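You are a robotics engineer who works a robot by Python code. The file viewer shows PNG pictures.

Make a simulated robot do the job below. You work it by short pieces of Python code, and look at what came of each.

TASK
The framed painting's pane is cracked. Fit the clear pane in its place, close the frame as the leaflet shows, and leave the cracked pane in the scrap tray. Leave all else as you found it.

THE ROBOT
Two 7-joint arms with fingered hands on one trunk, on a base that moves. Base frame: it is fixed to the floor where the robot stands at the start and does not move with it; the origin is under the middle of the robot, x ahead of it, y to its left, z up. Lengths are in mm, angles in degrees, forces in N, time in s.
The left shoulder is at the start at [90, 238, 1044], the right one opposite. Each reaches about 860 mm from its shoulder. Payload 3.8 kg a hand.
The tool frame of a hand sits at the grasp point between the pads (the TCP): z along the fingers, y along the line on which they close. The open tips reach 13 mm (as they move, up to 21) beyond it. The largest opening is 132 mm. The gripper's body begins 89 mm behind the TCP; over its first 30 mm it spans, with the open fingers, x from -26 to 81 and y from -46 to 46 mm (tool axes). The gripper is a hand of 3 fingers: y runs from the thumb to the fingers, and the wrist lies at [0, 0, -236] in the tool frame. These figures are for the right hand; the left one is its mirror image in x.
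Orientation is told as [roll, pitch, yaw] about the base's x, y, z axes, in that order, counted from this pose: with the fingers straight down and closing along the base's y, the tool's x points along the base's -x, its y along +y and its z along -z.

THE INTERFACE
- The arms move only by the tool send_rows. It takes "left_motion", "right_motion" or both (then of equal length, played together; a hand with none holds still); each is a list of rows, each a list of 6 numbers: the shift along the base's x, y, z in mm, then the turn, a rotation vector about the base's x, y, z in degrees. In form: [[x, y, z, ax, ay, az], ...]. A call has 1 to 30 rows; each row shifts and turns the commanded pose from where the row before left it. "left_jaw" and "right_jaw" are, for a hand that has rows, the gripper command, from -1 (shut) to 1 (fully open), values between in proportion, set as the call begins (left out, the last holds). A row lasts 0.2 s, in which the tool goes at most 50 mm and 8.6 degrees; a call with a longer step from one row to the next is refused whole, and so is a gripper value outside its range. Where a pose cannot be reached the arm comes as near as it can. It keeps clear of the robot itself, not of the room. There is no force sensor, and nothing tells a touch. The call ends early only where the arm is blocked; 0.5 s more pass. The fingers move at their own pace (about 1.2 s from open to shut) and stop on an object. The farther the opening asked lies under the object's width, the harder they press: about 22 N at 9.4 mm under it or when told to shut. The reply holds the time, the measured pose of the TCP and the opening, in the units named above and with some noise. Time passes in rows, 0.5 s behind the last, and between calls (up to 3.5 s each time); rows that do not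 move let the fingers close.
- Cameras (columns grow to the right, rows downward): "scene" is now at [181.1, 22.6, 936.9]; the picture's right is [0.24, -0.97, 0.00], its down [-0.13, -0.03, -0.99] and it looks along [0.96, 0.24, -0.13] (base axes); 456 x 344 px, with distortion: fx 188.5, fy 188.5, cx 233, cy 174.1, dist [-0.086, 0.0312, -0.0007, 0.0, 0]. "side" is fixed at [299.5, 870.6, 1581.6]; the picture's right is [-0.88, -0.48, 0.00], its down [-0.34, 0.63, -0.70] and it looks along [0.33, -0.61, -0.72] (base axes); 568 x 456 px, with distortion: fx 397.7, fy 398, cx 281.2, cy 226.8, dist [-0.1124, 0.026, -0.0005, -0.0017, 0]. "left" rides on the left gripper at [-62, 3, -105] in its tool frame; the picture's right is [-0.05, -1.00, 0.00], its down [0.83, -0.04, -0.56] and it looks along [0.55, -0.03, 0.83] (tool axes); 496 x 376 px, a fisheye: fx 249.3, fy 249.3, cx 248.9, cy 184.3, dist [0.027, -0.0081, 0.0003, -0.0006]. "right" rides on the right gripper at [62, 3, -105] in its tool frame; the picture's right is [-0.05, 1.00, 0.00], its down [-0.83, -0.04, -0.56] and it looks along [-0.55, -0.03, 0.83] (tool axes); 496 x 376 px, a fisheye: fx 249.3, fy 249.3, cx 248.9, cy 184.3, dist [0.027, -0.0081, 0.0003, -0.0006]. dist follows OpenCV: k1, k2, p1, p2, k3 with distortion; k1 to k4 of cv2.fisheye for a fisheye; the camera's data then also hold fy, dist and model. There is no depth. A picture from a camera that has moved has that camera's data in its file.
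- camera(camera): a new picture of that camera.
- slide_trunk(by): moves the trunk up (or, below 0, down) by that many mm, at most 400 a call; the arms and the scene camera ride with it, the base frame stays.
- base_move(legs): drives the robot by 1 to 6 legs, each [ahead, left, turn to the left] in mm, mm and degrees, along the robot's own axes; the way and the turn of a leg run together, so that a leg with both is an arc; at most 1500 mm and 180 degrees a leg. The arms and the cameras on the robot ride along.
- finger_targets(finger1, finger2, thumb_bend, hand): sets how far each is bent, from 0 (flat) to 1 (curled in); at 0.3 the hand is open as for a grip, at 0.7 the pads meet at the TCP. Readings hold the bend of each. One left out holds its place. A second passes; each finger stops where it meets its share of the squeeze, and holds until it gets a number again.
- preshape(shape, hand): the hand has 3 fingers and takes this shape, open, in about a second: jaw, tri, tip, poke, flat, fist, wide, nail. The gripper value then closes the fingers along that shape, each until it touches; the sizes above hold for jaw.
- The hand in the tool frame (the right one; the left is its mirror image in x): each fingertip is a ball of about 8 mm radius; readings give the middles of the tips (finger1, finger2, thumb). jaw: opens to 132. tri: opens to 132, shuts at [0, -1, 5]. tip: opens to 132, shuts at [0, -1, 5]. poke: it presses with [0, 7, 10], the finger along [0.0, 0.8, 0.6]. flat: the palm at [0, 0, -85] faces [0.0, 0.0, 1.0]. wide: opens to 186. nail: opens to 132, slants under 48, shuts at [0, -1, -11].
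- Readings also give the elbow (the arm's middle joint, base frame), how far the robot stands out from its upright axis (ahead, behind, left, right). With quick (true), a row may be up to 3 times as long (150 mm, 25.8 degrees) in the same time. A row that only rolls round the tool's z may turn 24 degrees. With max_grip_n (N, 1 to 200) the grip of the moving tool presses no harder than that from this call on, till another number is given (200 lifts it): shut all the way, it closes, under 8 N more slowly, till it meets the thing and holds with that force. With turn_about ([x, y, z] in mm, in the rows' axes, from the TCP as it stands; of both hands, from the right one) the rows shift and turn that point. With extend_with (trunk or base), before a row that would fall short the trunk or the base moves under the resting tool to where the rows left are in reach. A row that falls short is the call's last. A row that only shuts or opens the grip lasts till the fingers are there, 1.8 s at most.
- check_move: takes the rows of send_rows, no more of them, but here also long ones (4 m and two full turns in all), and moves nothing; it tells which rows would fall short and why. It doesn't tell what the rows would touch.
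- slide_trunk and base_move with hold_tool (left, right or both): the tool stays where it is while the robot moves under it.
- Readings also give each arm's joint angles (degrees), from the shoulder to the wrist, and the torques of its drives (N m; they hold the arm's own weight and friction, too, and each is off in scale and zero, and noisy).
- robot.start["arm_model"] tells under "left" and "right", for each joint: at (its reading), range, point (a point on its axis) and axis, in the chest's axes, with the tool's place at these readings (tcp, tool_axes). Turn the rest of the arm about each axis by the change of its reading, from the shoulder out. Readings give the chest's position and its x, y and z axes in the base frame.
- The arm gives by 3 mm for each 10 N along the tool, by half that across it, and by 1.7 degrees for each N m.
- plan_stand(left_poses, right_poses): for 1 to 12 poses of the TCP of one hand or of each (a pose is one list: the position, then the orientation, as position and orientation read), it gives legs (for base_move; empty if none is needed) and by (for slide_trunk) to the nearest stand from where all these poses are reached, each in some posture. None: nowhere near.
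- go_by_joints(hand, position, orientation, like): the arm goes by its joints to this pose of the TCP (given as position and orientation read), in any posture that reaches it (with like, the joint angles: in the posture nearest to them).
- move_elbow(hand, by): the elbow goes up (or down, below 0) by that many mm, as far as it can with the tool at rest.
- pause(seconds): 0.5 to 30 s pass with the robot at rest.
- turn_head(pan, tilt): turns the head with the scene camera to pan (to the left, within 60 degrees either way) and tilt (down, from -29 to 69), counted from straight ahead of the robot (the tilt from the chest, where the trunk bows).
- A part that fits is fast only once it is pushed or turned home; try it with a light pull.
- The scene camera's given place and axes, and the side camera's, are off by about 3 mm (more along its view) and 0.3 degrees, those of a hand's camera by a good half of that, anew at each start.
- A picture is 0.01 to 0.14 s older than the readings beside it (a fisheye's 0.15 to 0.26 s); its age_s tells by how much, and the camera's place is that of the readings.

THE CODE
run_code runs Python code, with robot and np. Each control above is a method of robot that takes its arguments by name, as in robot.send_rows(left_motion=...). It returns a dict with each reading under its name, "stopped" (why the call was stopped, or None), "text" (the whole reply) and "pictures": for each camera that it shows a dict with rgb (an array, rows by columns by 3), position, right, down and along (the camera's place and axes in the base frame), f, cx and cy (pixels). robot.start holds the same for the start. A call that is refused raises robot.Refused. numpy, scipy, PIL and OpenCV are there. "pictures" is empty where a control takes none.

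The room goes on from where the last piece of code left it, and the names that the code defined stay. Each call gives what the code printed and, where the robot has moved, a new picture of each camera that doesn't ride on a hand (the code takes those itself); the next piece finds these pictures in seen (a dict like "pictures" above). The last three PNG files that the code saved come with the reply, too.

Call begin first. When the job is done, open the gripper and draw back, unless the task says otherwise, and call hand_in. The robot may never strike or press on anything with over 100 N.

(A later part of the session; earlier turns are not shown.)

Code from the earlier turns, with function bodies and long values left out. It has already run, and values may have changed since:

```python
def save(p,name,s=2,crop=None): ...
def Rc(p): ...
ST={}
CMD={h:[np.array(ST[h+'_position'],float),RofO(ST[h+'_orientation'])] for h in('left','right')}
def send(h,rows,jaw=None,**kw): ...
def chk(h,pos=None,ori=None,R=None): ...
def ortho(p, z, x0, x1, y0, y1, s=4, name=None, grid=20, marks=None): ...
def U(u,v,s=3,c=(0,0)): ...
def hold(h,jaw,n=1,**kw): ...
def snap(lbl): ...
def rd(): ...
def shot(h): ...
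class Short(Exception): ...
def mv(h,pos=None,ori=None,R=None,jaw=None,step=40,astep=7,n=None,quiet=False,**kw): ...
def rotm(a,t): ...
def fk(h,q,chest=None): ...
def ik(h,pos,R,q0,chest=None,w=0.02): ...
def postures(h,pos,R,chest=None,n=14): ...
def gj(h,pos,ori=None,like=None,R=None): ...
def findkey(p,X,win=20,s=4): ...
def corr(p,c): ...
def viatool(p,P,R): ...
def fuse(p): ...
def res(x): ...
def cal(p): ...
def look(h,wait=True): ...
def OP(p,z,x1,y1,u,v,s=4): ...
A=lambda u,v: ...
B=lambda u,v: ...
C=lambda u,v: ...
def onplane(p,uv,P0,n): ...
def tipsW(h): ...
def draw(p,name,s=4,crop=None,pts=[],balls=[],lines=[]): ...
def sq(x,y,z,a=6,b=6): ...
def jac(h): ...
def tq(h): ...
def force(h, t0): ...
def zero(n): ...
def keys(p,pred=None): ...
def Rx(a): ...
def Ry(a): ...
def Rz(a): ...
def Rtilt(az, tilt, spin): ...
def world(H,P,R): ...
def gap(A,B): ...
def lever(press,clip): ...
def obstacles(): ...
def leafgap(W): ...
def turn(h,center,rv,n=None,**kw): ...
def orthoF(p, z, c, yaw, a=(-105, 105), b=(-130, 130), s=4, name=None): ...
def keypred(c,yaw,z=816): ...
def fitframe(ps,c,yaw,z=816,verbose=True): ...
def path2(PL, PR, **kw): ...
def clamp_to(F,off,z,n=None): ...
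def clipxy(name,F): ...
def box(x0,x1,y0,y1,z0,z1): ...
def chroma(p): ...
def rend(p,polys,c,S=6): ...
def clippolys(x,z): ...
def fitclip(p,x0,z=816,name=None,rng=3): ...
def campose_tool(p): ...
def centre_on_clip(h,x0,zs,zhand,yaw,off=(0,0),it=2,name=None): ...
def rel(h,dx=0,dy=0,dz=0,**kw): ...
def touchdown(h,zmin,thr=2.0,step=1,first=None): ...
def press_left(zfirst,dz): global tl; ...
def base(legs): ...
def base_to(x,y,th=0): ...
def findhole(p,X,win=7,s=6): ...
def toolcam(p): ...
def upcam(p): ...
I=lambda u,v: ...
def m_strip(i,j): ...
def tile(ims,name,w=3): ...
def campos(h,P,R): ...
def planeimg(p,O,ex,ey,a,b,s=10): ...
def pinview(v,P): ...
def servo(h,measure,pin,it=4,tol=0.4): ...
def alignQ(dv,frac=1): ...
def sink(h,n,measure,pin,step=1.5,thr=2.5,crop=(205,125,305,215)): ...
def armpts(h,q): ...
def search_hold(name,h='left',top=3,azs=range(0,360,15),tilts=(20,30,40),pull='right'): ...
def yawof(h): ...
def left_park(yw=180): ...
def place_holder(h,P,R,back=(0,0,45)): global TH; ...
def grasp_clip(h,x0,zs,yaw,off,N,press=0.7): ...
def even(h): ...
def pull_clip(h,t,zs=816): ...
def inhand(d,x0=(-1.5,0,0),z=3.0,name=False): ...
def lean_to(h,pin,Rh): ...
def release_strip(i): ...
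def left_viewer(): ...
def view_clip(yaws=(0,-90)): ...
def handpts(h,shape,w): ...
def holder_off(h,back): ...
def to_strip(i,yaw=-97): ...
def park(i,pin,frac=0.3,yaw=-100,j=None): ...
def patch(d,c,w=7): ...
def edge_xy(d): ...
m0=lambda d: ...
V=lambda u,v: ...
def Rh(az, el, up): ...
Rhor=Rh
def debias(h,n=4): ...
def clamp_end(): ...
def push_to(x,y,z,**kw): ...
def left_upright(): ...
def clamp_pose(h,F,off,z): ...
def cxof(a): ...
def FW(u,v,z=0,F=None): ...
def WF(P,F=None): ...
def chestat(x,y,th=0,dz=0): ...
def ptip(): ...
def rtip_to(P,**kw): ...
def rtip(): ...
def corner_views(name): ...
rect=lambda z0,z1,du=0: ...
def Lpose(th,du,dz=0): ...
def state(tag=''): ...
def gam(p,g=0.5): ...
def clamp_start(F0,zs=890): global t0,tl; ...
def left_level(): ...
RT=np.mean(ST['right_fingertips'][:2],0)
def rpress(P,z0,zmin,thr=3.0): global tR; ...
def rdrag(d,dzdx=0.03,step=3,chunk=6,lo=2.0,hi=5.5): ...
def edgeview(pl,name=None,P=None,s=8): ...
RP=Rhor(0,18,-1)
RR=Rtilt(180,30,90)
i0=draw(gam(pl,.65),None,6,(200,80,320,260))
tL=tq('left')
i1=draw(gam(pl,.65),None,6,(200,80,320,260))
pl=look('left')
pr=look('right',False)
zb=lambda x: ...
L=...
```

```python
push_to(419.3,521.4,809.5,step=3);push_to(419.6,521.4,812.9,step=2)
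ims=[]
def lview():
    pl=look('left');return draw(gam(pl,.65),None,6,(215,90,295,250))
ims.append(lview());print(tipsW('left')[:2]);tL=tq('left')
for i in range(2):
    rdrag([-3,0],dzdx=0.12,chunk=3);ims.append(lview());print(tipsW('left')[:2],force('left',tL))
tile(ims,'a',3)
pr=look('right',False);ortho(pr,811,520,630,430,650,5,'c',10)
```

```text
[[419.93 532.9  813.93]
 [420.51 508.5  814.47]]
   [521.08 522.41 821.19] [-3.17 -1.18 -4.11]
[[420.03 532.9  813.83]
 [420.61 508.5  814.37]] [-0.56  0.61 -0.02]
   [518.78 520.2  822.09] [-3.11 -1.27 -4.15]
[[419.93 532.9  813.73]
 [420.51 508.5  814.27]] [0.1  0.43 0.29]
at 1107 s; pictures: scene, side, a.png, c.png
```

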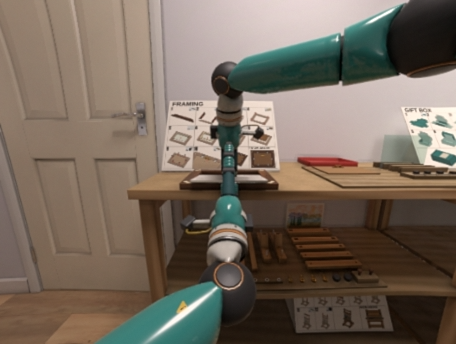

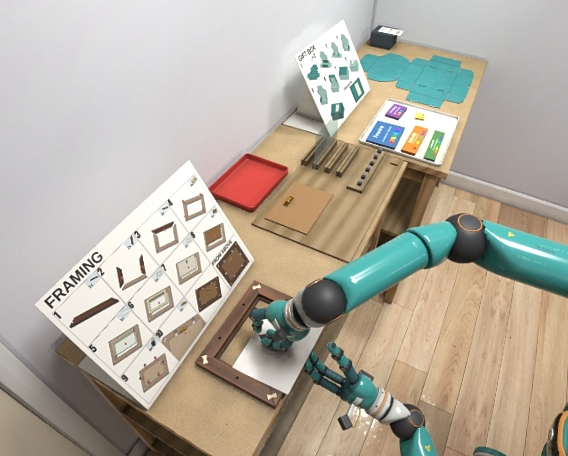

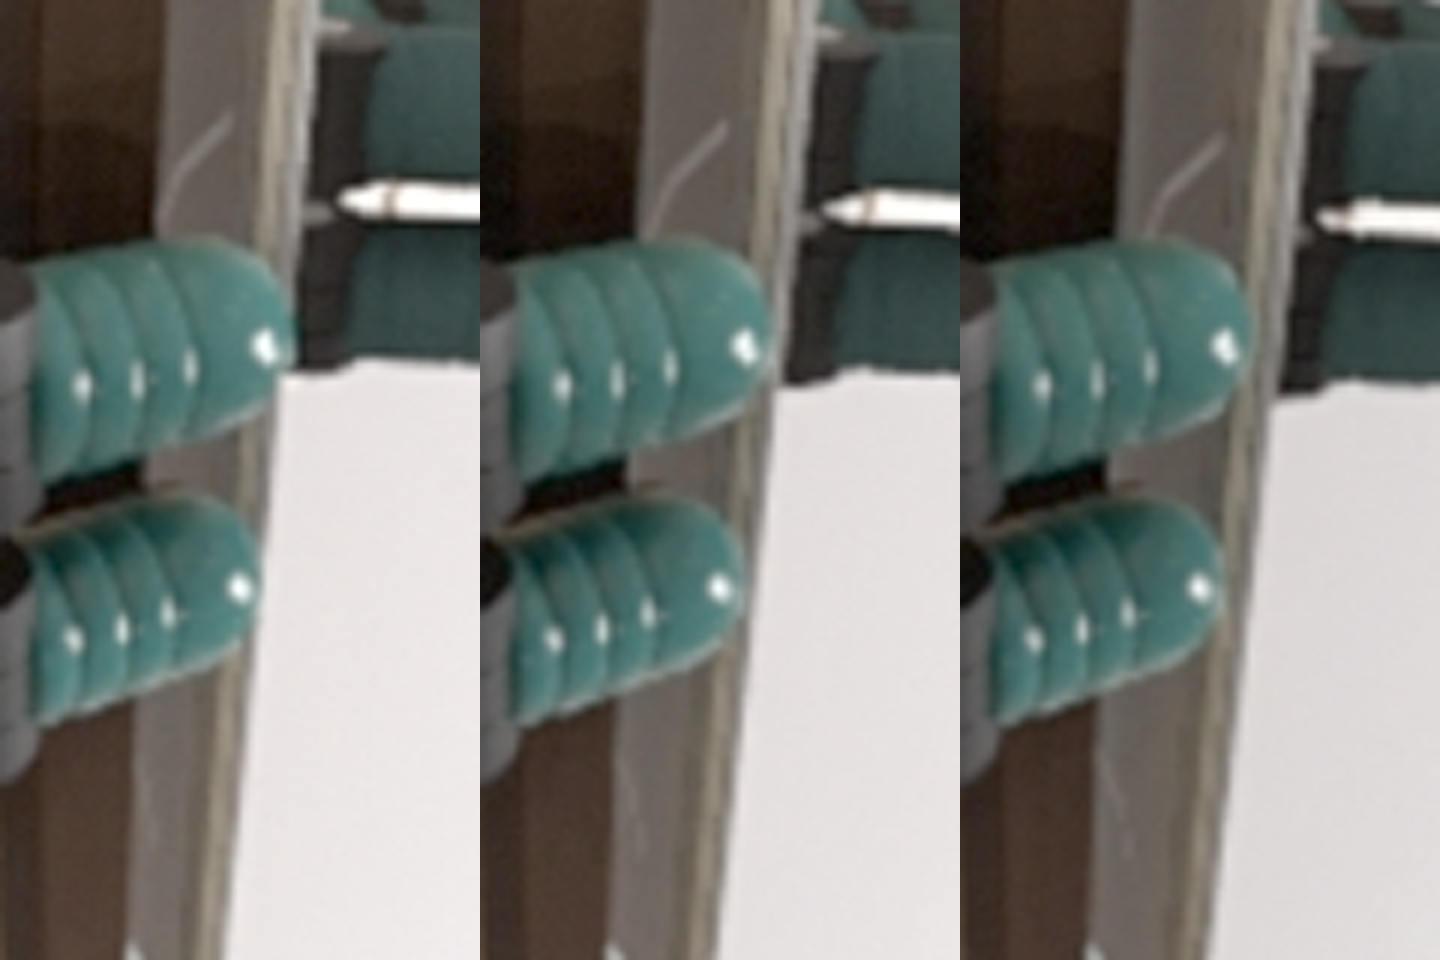

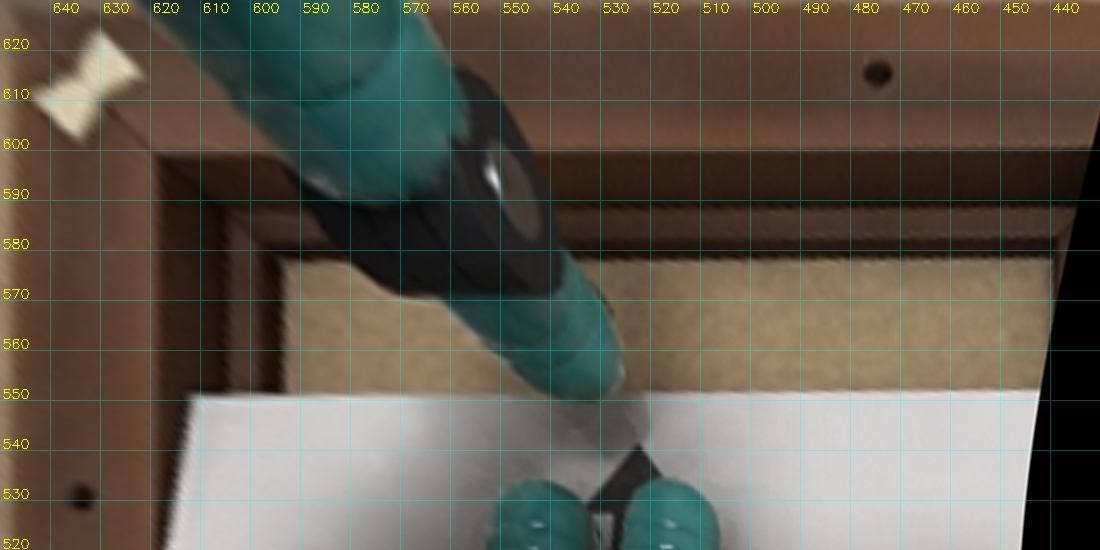

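```python
rel('right',dz=10,step=4)
push_to(419.6,521.4,809.5,step=2);push_to(416,521.4,809.5,step=2);push_to(416,521.4,814,step=2)
ims=[lview()];print(tipsW('left')[:2])
rtip_to([530,521.4,830]);rpress([530,521.4],823,816,thr=2.5)
ims.append(lview());print(tipsW('left')[:2]);tL=tq('left')
tile(ims,'a',2)
```

```text
[[417.13 534.3  813.93]
 [417.71 509.9  814.47]]
   824 [529.84 521.33 825.12] [ 0.39 -0.11 -0.03]
   823 [530.14 521.73 823.12] [ 0.27 -0.12 -0.04]
   822 [530.84 520.13 821.62] [-0.35 -0.4  -0.01]
   821 [530.74 520.13 821.32] [-0.23 -0.22 -1.08]
   820 [530.64 520.13 821.12] [-0.38 -0.47 -1.45]
   819 [529.15 520.42 820.62] [-0.25 -1.68 -2.01]
   818 [529.64 520.43 819.02] [-1.2  -1.08 -3.14]
[[416.93 534.3  814.03]
 [417.51 509.9  814.57]]
at 1117 s; pictures: scene, side, a.png
```

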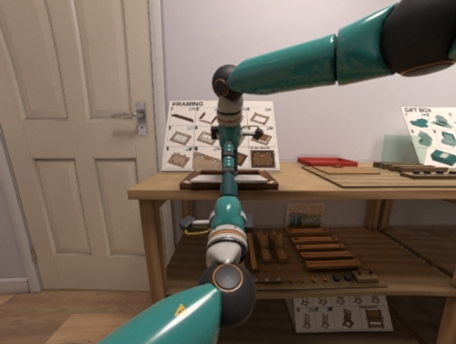

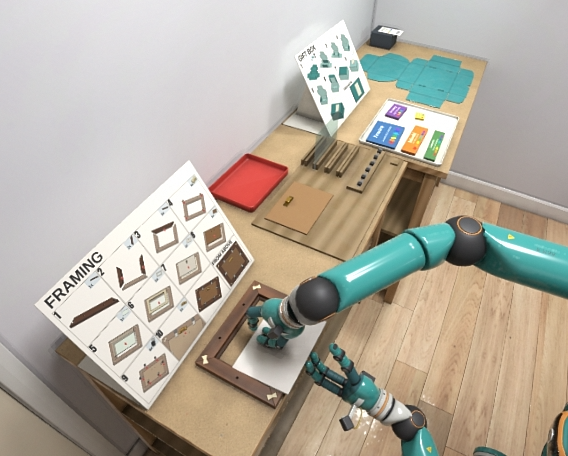

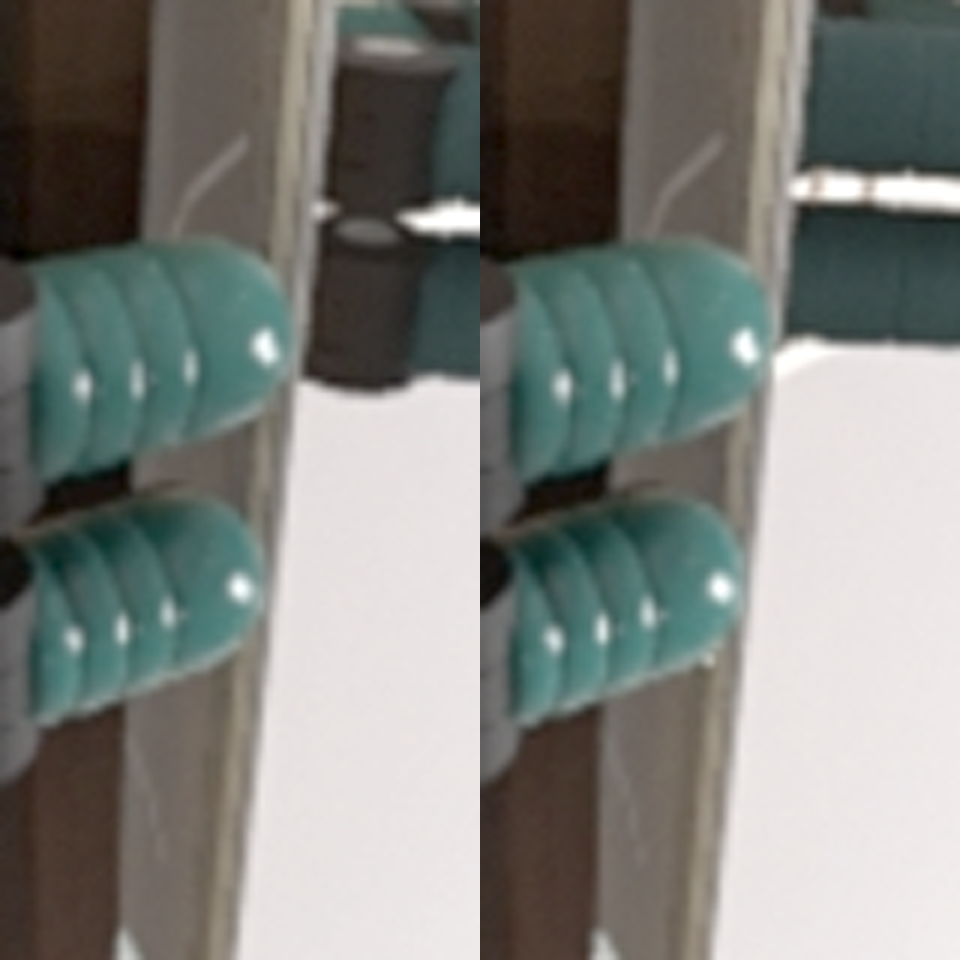

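```python
ims=[]
for i in range(3):
    rdrag([-3,0],dzdx=0.12,chunk=3);ims.append(lview());print(tipsW('left')[:2],force('left',tL))
tile(ims,'a',3)
pr=look('right',False);ortho(pr,811,520,630,430,650,5,'c',10)
```

```text
[526.64 521.13 820.92] [-3.27 -1.45 -3.58]
[[416.93 534.3  814.03]
 [417.51 509.9  814.57]] [ 0.66 -0.24 -0.05]
   [524.54 520.5  821.22] [-4.   -1.56 -3.1 ]
[[416.93 534.3  813.93]
 [417.51 509.9  814.47]] [ 0.55 -0.26  0.16]
   [521.26 520.65 821.3 ] [-2.81 -1.38 -4.68]
[[416.93 534.3  814.03]
 [417.51 509.9  814.57]] [ 0.64 -0.57 -0.12]
at 1121 s; pictures: scene, side, a.png, c.png
```

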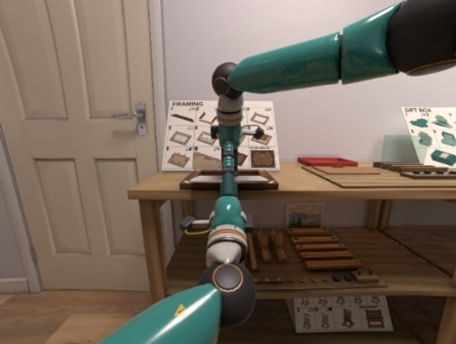

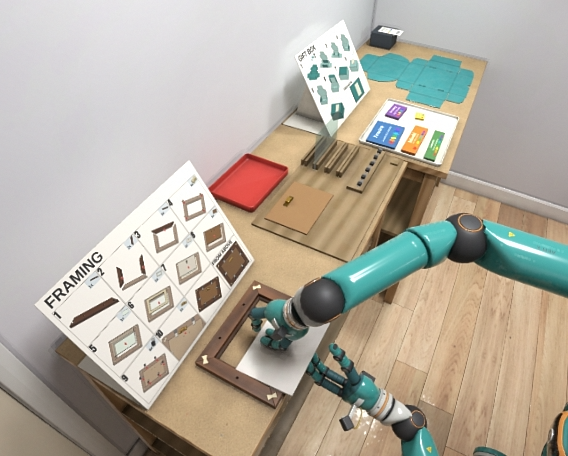

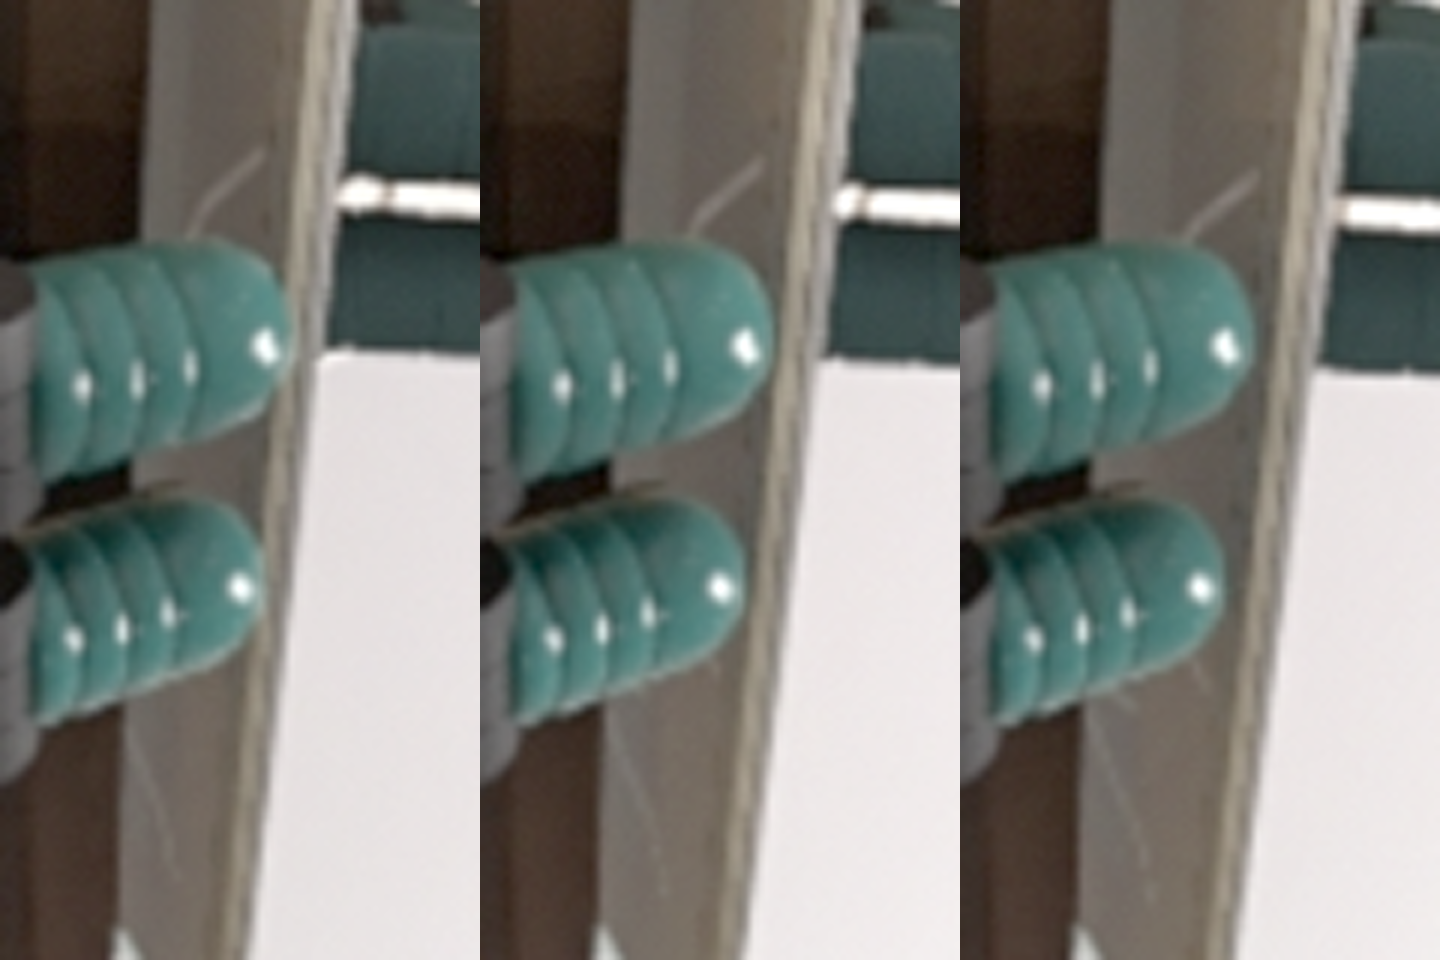

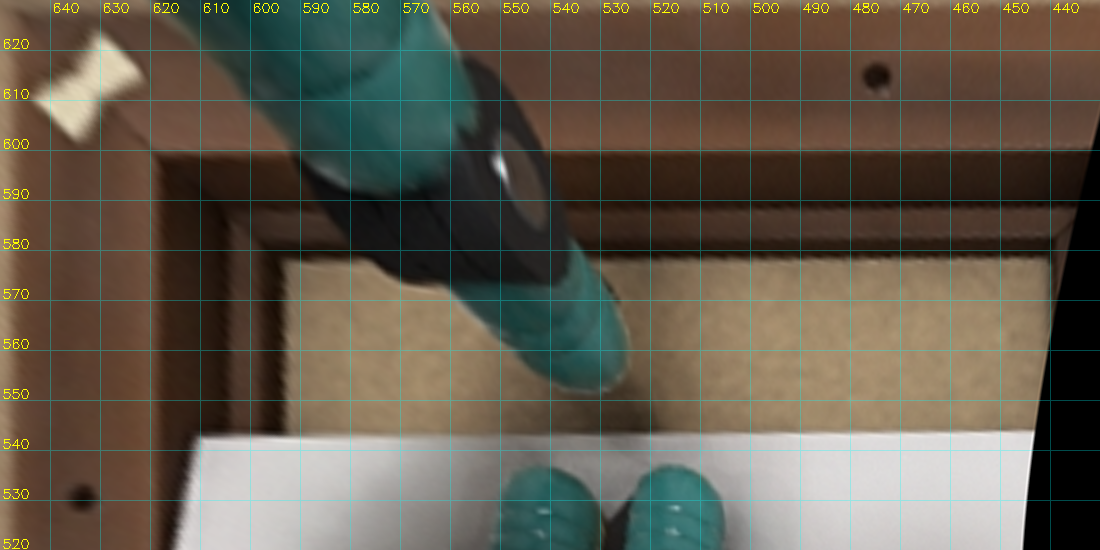

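```python
rel('right',dz=12,step=4);rel('right',dz=70,dx=10)
mv('right',[520,430,930],quiet=True)
for sp in(30,-30,-90,-150,-180): mv('right',R=Rtilt(180,30,sp),quiet=True,astep=20)
hold('right',-0.5,1);rd();print(ST['right_joint angles'],ST['right_fingertips'])
RR=Rtilt(180,30,180);RT=np.array(ST['right_fingertips'][1]);RT[0]=-12
print(tipsW('right'))
for x in(535,515):
    Pr=np.array([x,521,819])-RR@RT
    print(gap(world(handpts('right','jaw',35),Pr,RR),world(handpts('left','jaw',170),CMD['left'][0],RP)))
rtip_to([540,521,900]);rtip_to([540,521,845]);debias('right');rtip_to([540,521,840])
pr=look('right');save(pr,'a');ortho(pr,811,500,630,410,640,4,'b',10);print(rtip(),ST['right_joint angles'])
```

```text
[102.4, 35.5, -36.8, 77.4, 45.0, -98.7, 136.2] [[11.8, 23.3, 5.7], [-12.2, 24.0, 4.5], [-0.4, -25.3, 4.8]]
[[533.15 405.64 930.74]
 [511.8  404.9  919.7 ]
 [521.98 454.22 925.53]]
54.2
39.0
right bias [-0.64  0.1   0.13]
[540.08 521.5  840.3 ] [106.3, 16.6, -43.4, 52.2, 36.8, -84.5, 137.6]
at 1136 s; pictures: scene, side, a.png, b.png
```

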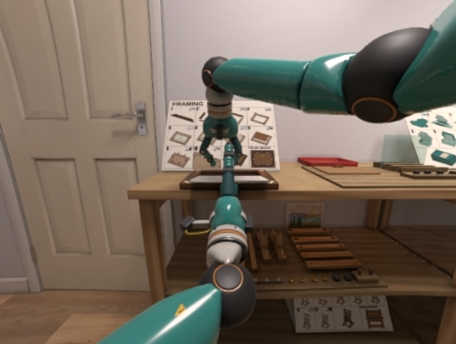

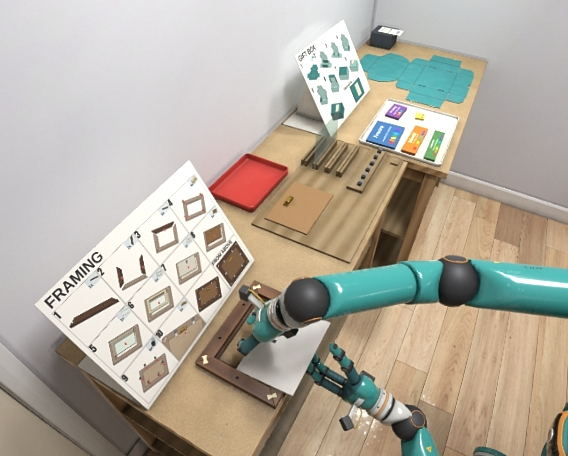

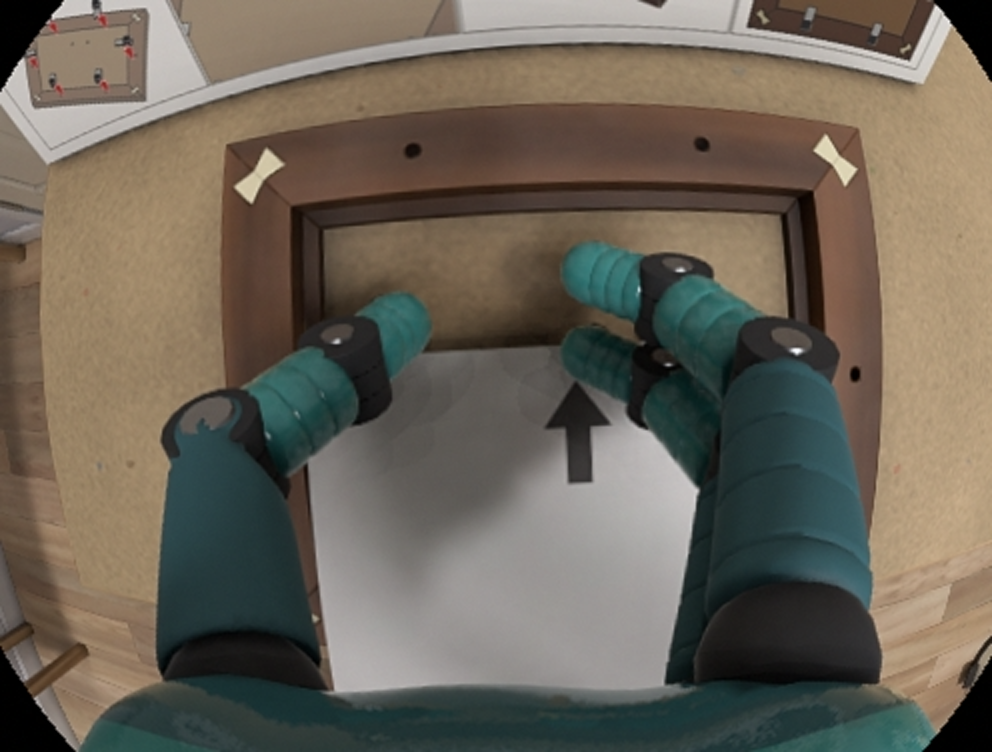

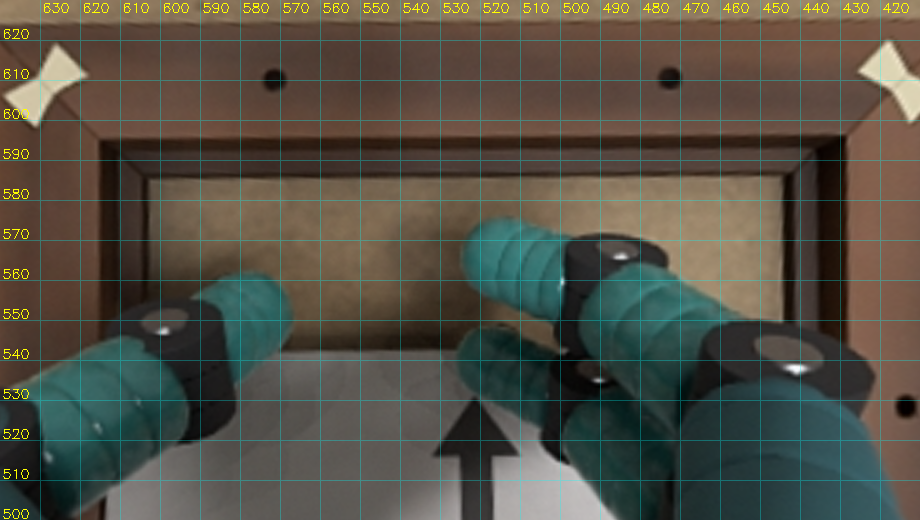

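```python
rtip_to([534,521.6,828],step=4);rtip_to([534,521.6,825]);tR=tq('right');log=[]
for z in np.arange(823,814,-0.7):
    rtip_to([534,521.6,z]);f=force('right',tR);log.append((z,rtip()[2],f[2]));print('%.1f'%z,rtip(),f)
    if f[2]<-4.5:break
rtip_to([534,521.6,826],step=3)
```

```text
823.0 [534.28 520.7  823.3 ] [-0.19 -0.   -0.  ]
822.3 [534.58 521.4  822.8 ] [-0.23 -0.12  0.19]
821.6 [534.46 521.39 822.84] [-0.69 -0.41  0.57]
820.9 [534.56 521.29 822.64] [-0.83  0.11 -1.11]
820.2 [534.5  521.28 822.54] [-0.25  0.4  -2.2 ]
819.5 [534.2  521.78 822.54] [-0.27  0.68 -4.11]
818.8 [534.28 521.77 822.37] [-0.06  0.91 -5.73]
at 1142 s; pictures: scene, side
```

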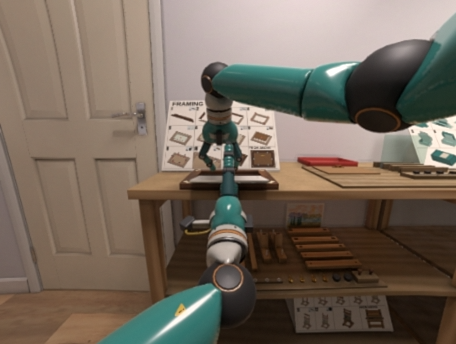

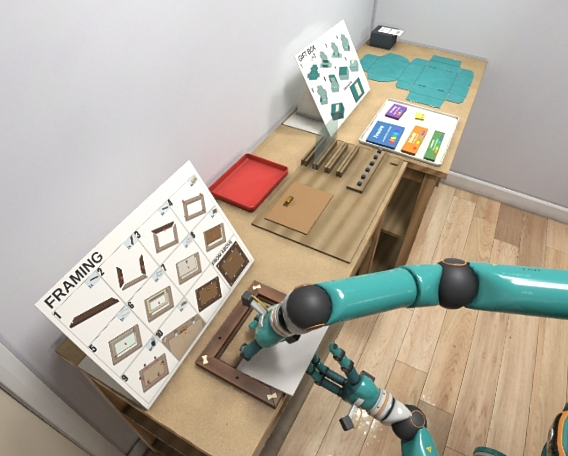

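```python
zp=lambda x,d=2.8:822.2-d+(534-x)*0.145
rtip_to([552,521.6,826],step=6);rtip_to([552,521.6,zp(552)],step=3);tR=tq('right');print(rtip(),zp(552))
def rview():
    pr=look('right',False);return ortho(pr,811,505,565,480,600,6,None,0)
ims=[lview()];rv=[rview()]
for x in(546,542,538):
    rtip_to([x,521.6,zp(x)],step=2);print(x,'%.1f'%zp(x),rtip(),force('right',tR));ims.append(lview());rv.append(rview())
tile(ims,'a',4);tile(rv,'b',2)
```

```text
[553.03 521.92 817.8 ] 816.7900000000001
546 817.7 [545.35 521.22 818.69] [-0.26 -1.03  0.36]
542 818.2 [542.07 520.69 818.22] [ 0.21  0.16 -1.76]
538 818.8 [537.93 521.81 819.62] [-0.79 -1.34 -1.  ]
at 1149 s; pictures: scene, side, a.png, b.png
```

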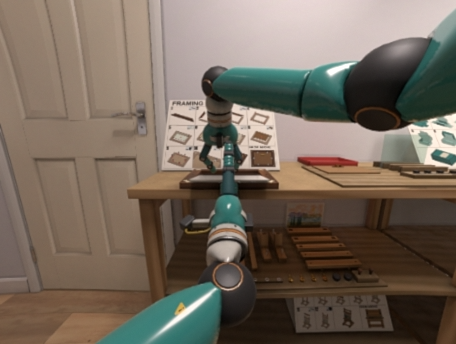

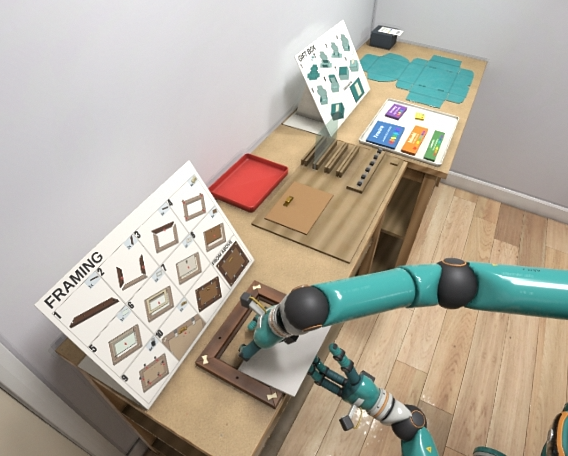

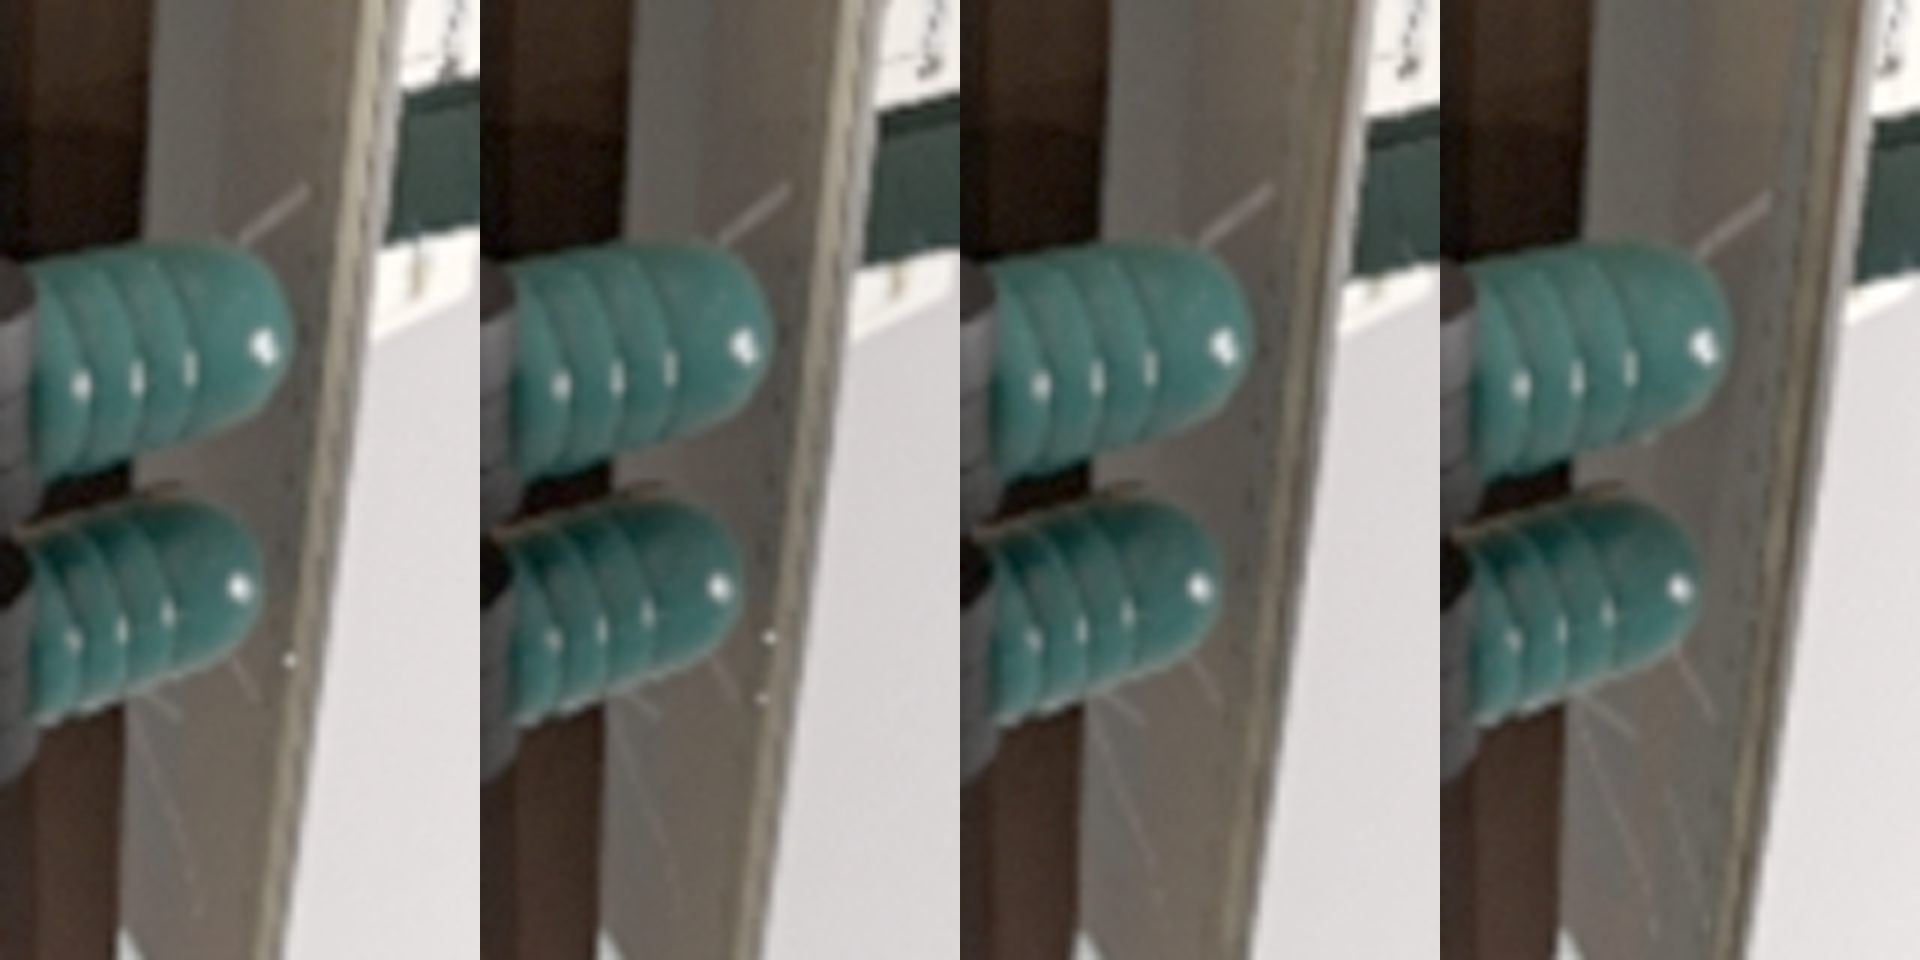

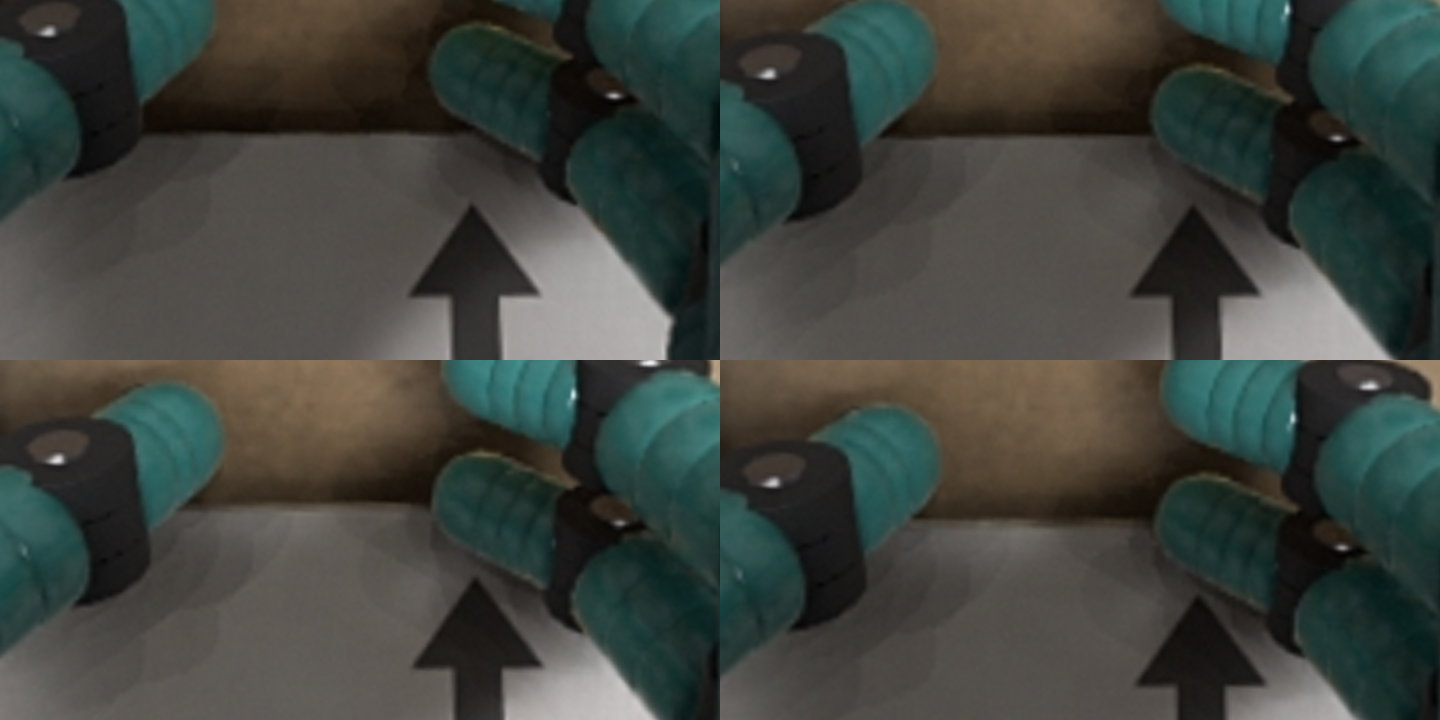

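```python
ims=[lview()];rv=[rview()]
rtip_to([539,521.6,zp(539,1.6)],step=2)
for x in(535,532,529):
    rtip_to([x,521.6,zp(x,1.6)],step=2);print(x,'%.1f'%zp(x,1.6),rtip(),force('right',tR));ims.append(lview());rv.append(rview())
tile(ims,'a',4);tile(rv,'b',2)
```

```text
535 820.5 [535.45 521.62 821.79] [-0.26 -0.97 -0.1 ]
532 820.9 [532.27 520.59 821.52] [-0.36 -0.89 -0.51]
529 821.3 [529.45 522.92 820.59] [-0.62 -1.01 -0.79]
at 1154 s; pictures: scene, side, a.png, b.png
```

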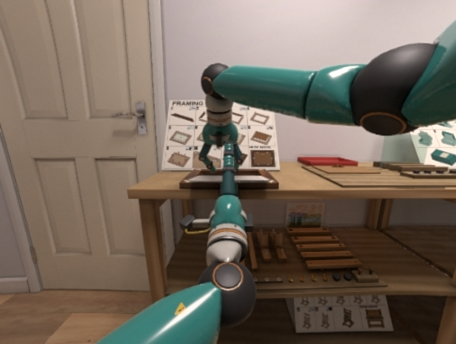

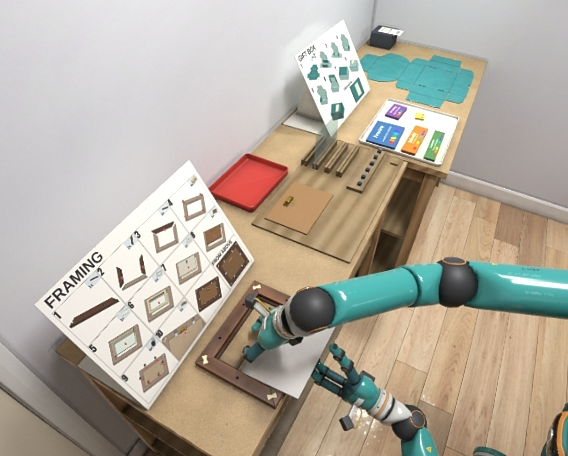

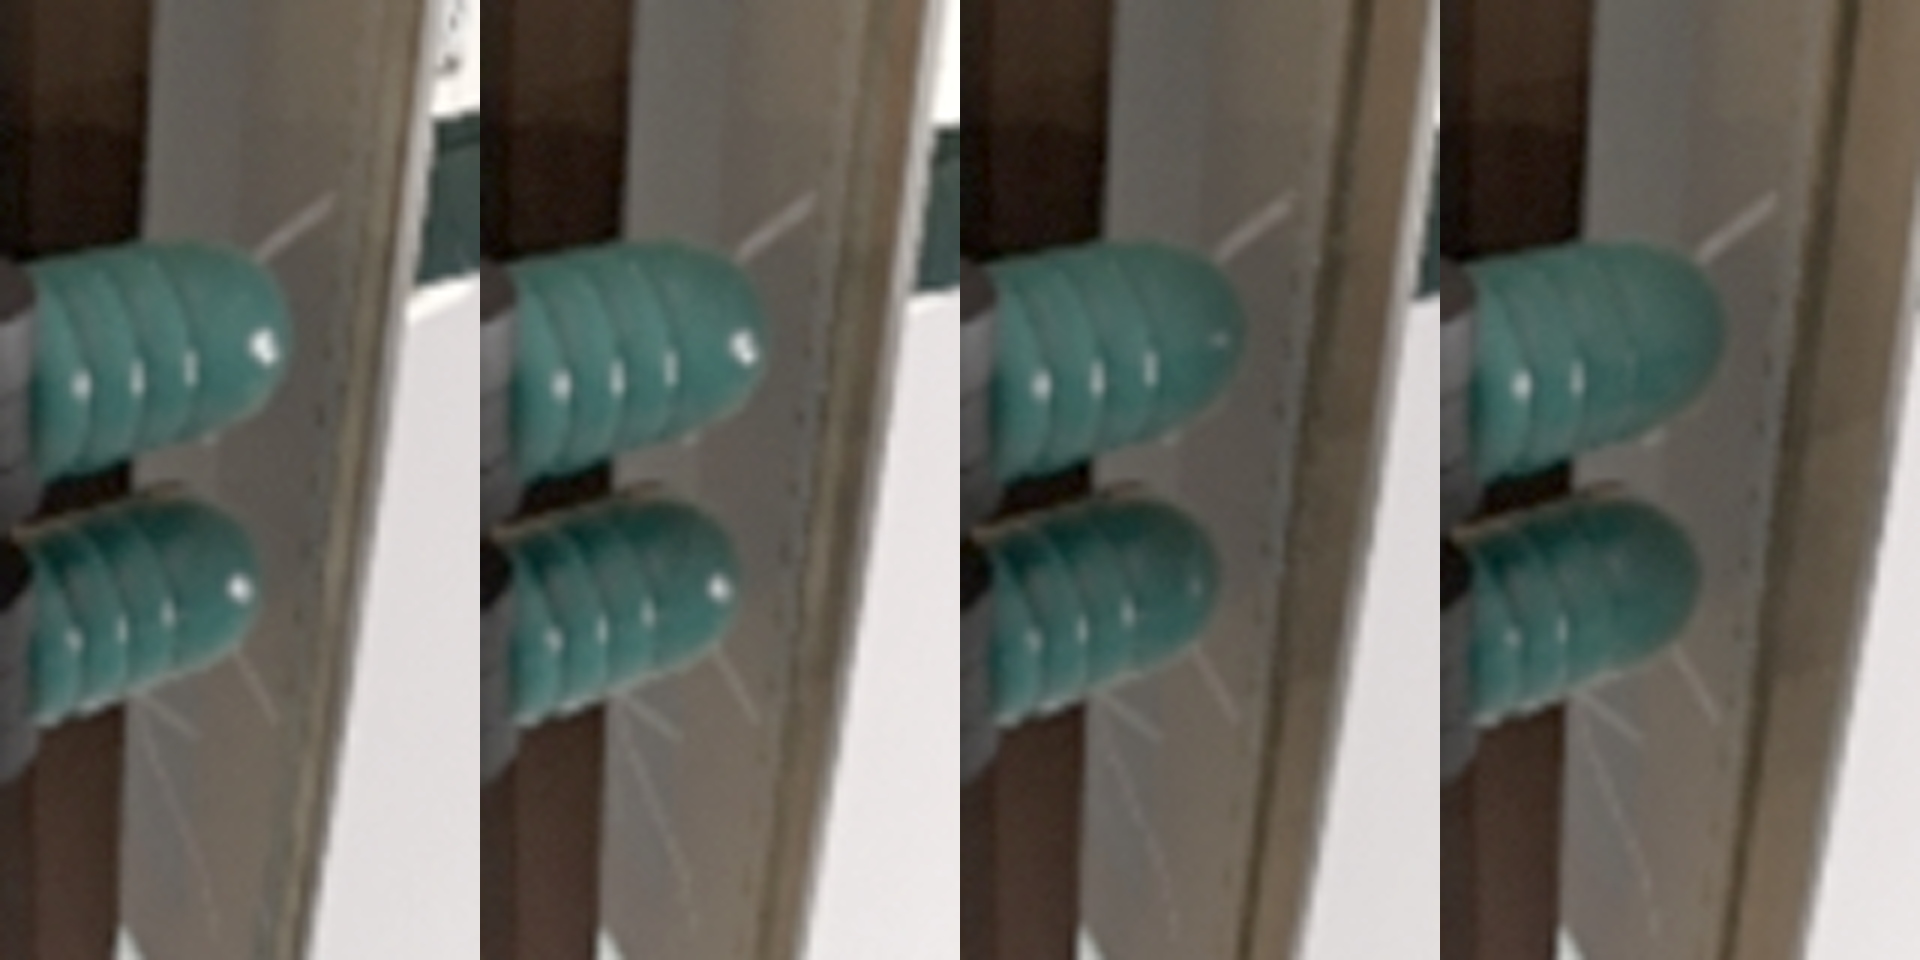

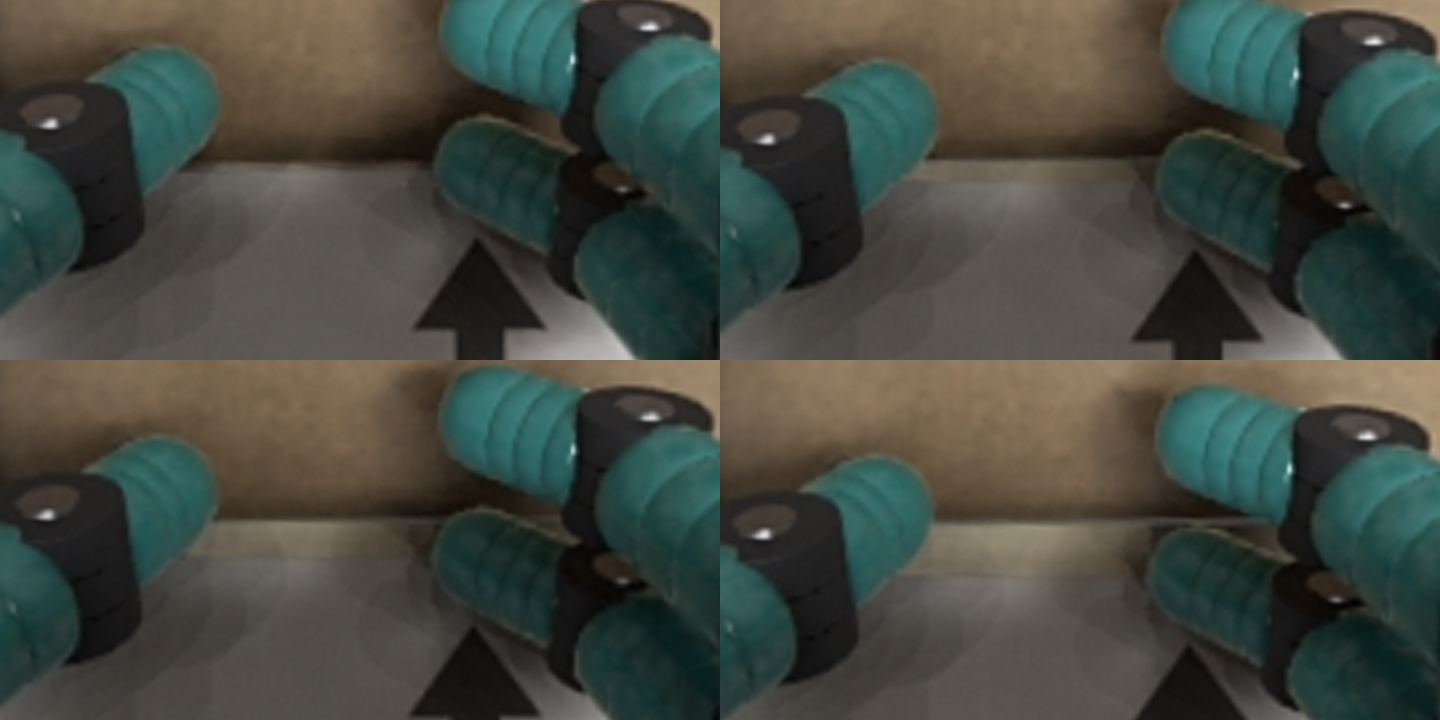

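```python
rtip_to([533,521.6,826],step=3);rtip_to([533,521.6,823]);tR=tq('right');log=[]
for z in np.arange(822,814,-0.7):
    rtip_to([533,521.6,z]);f=force('right',tR);log.append((z,rtip()[2],f[2]));print('%.1f'%z,rtip(),f)
    if f[2]<-3.5:break
i0=lview();r0=rview()
rtip_to([533,521.6,824],step=3)
tile([r0,rview()],'b',2);tile([i0,lview()],'a',2)
```

```text
822.0 [534.45 521.02 821.59] [-0.71 -0.28  0.83]
821.3 [533.35 522.02 820.29] [-0.52 -0.22  0.83]
820.6 [533.25 522.02 820.29] [-1.34 -0.73  1.49]
819.9 [533.65 522.02 820.89] [-1.7  -1.58  1.1 ]
819.2 [533.63 521.81 821.12] [-0.55  0.   -1.47]
818.5 [533.53 521.71 821.12] [-1.13  0.02 -0.97]
817.8 [533.48 521.67 821.17] [-0.98 -0.71 -2.49]
817.1 [533.49 521.57 820.96] [-1.05  0.09 -3.73]
at 1160 s; pictures: scene, side, b.png, a.png
```

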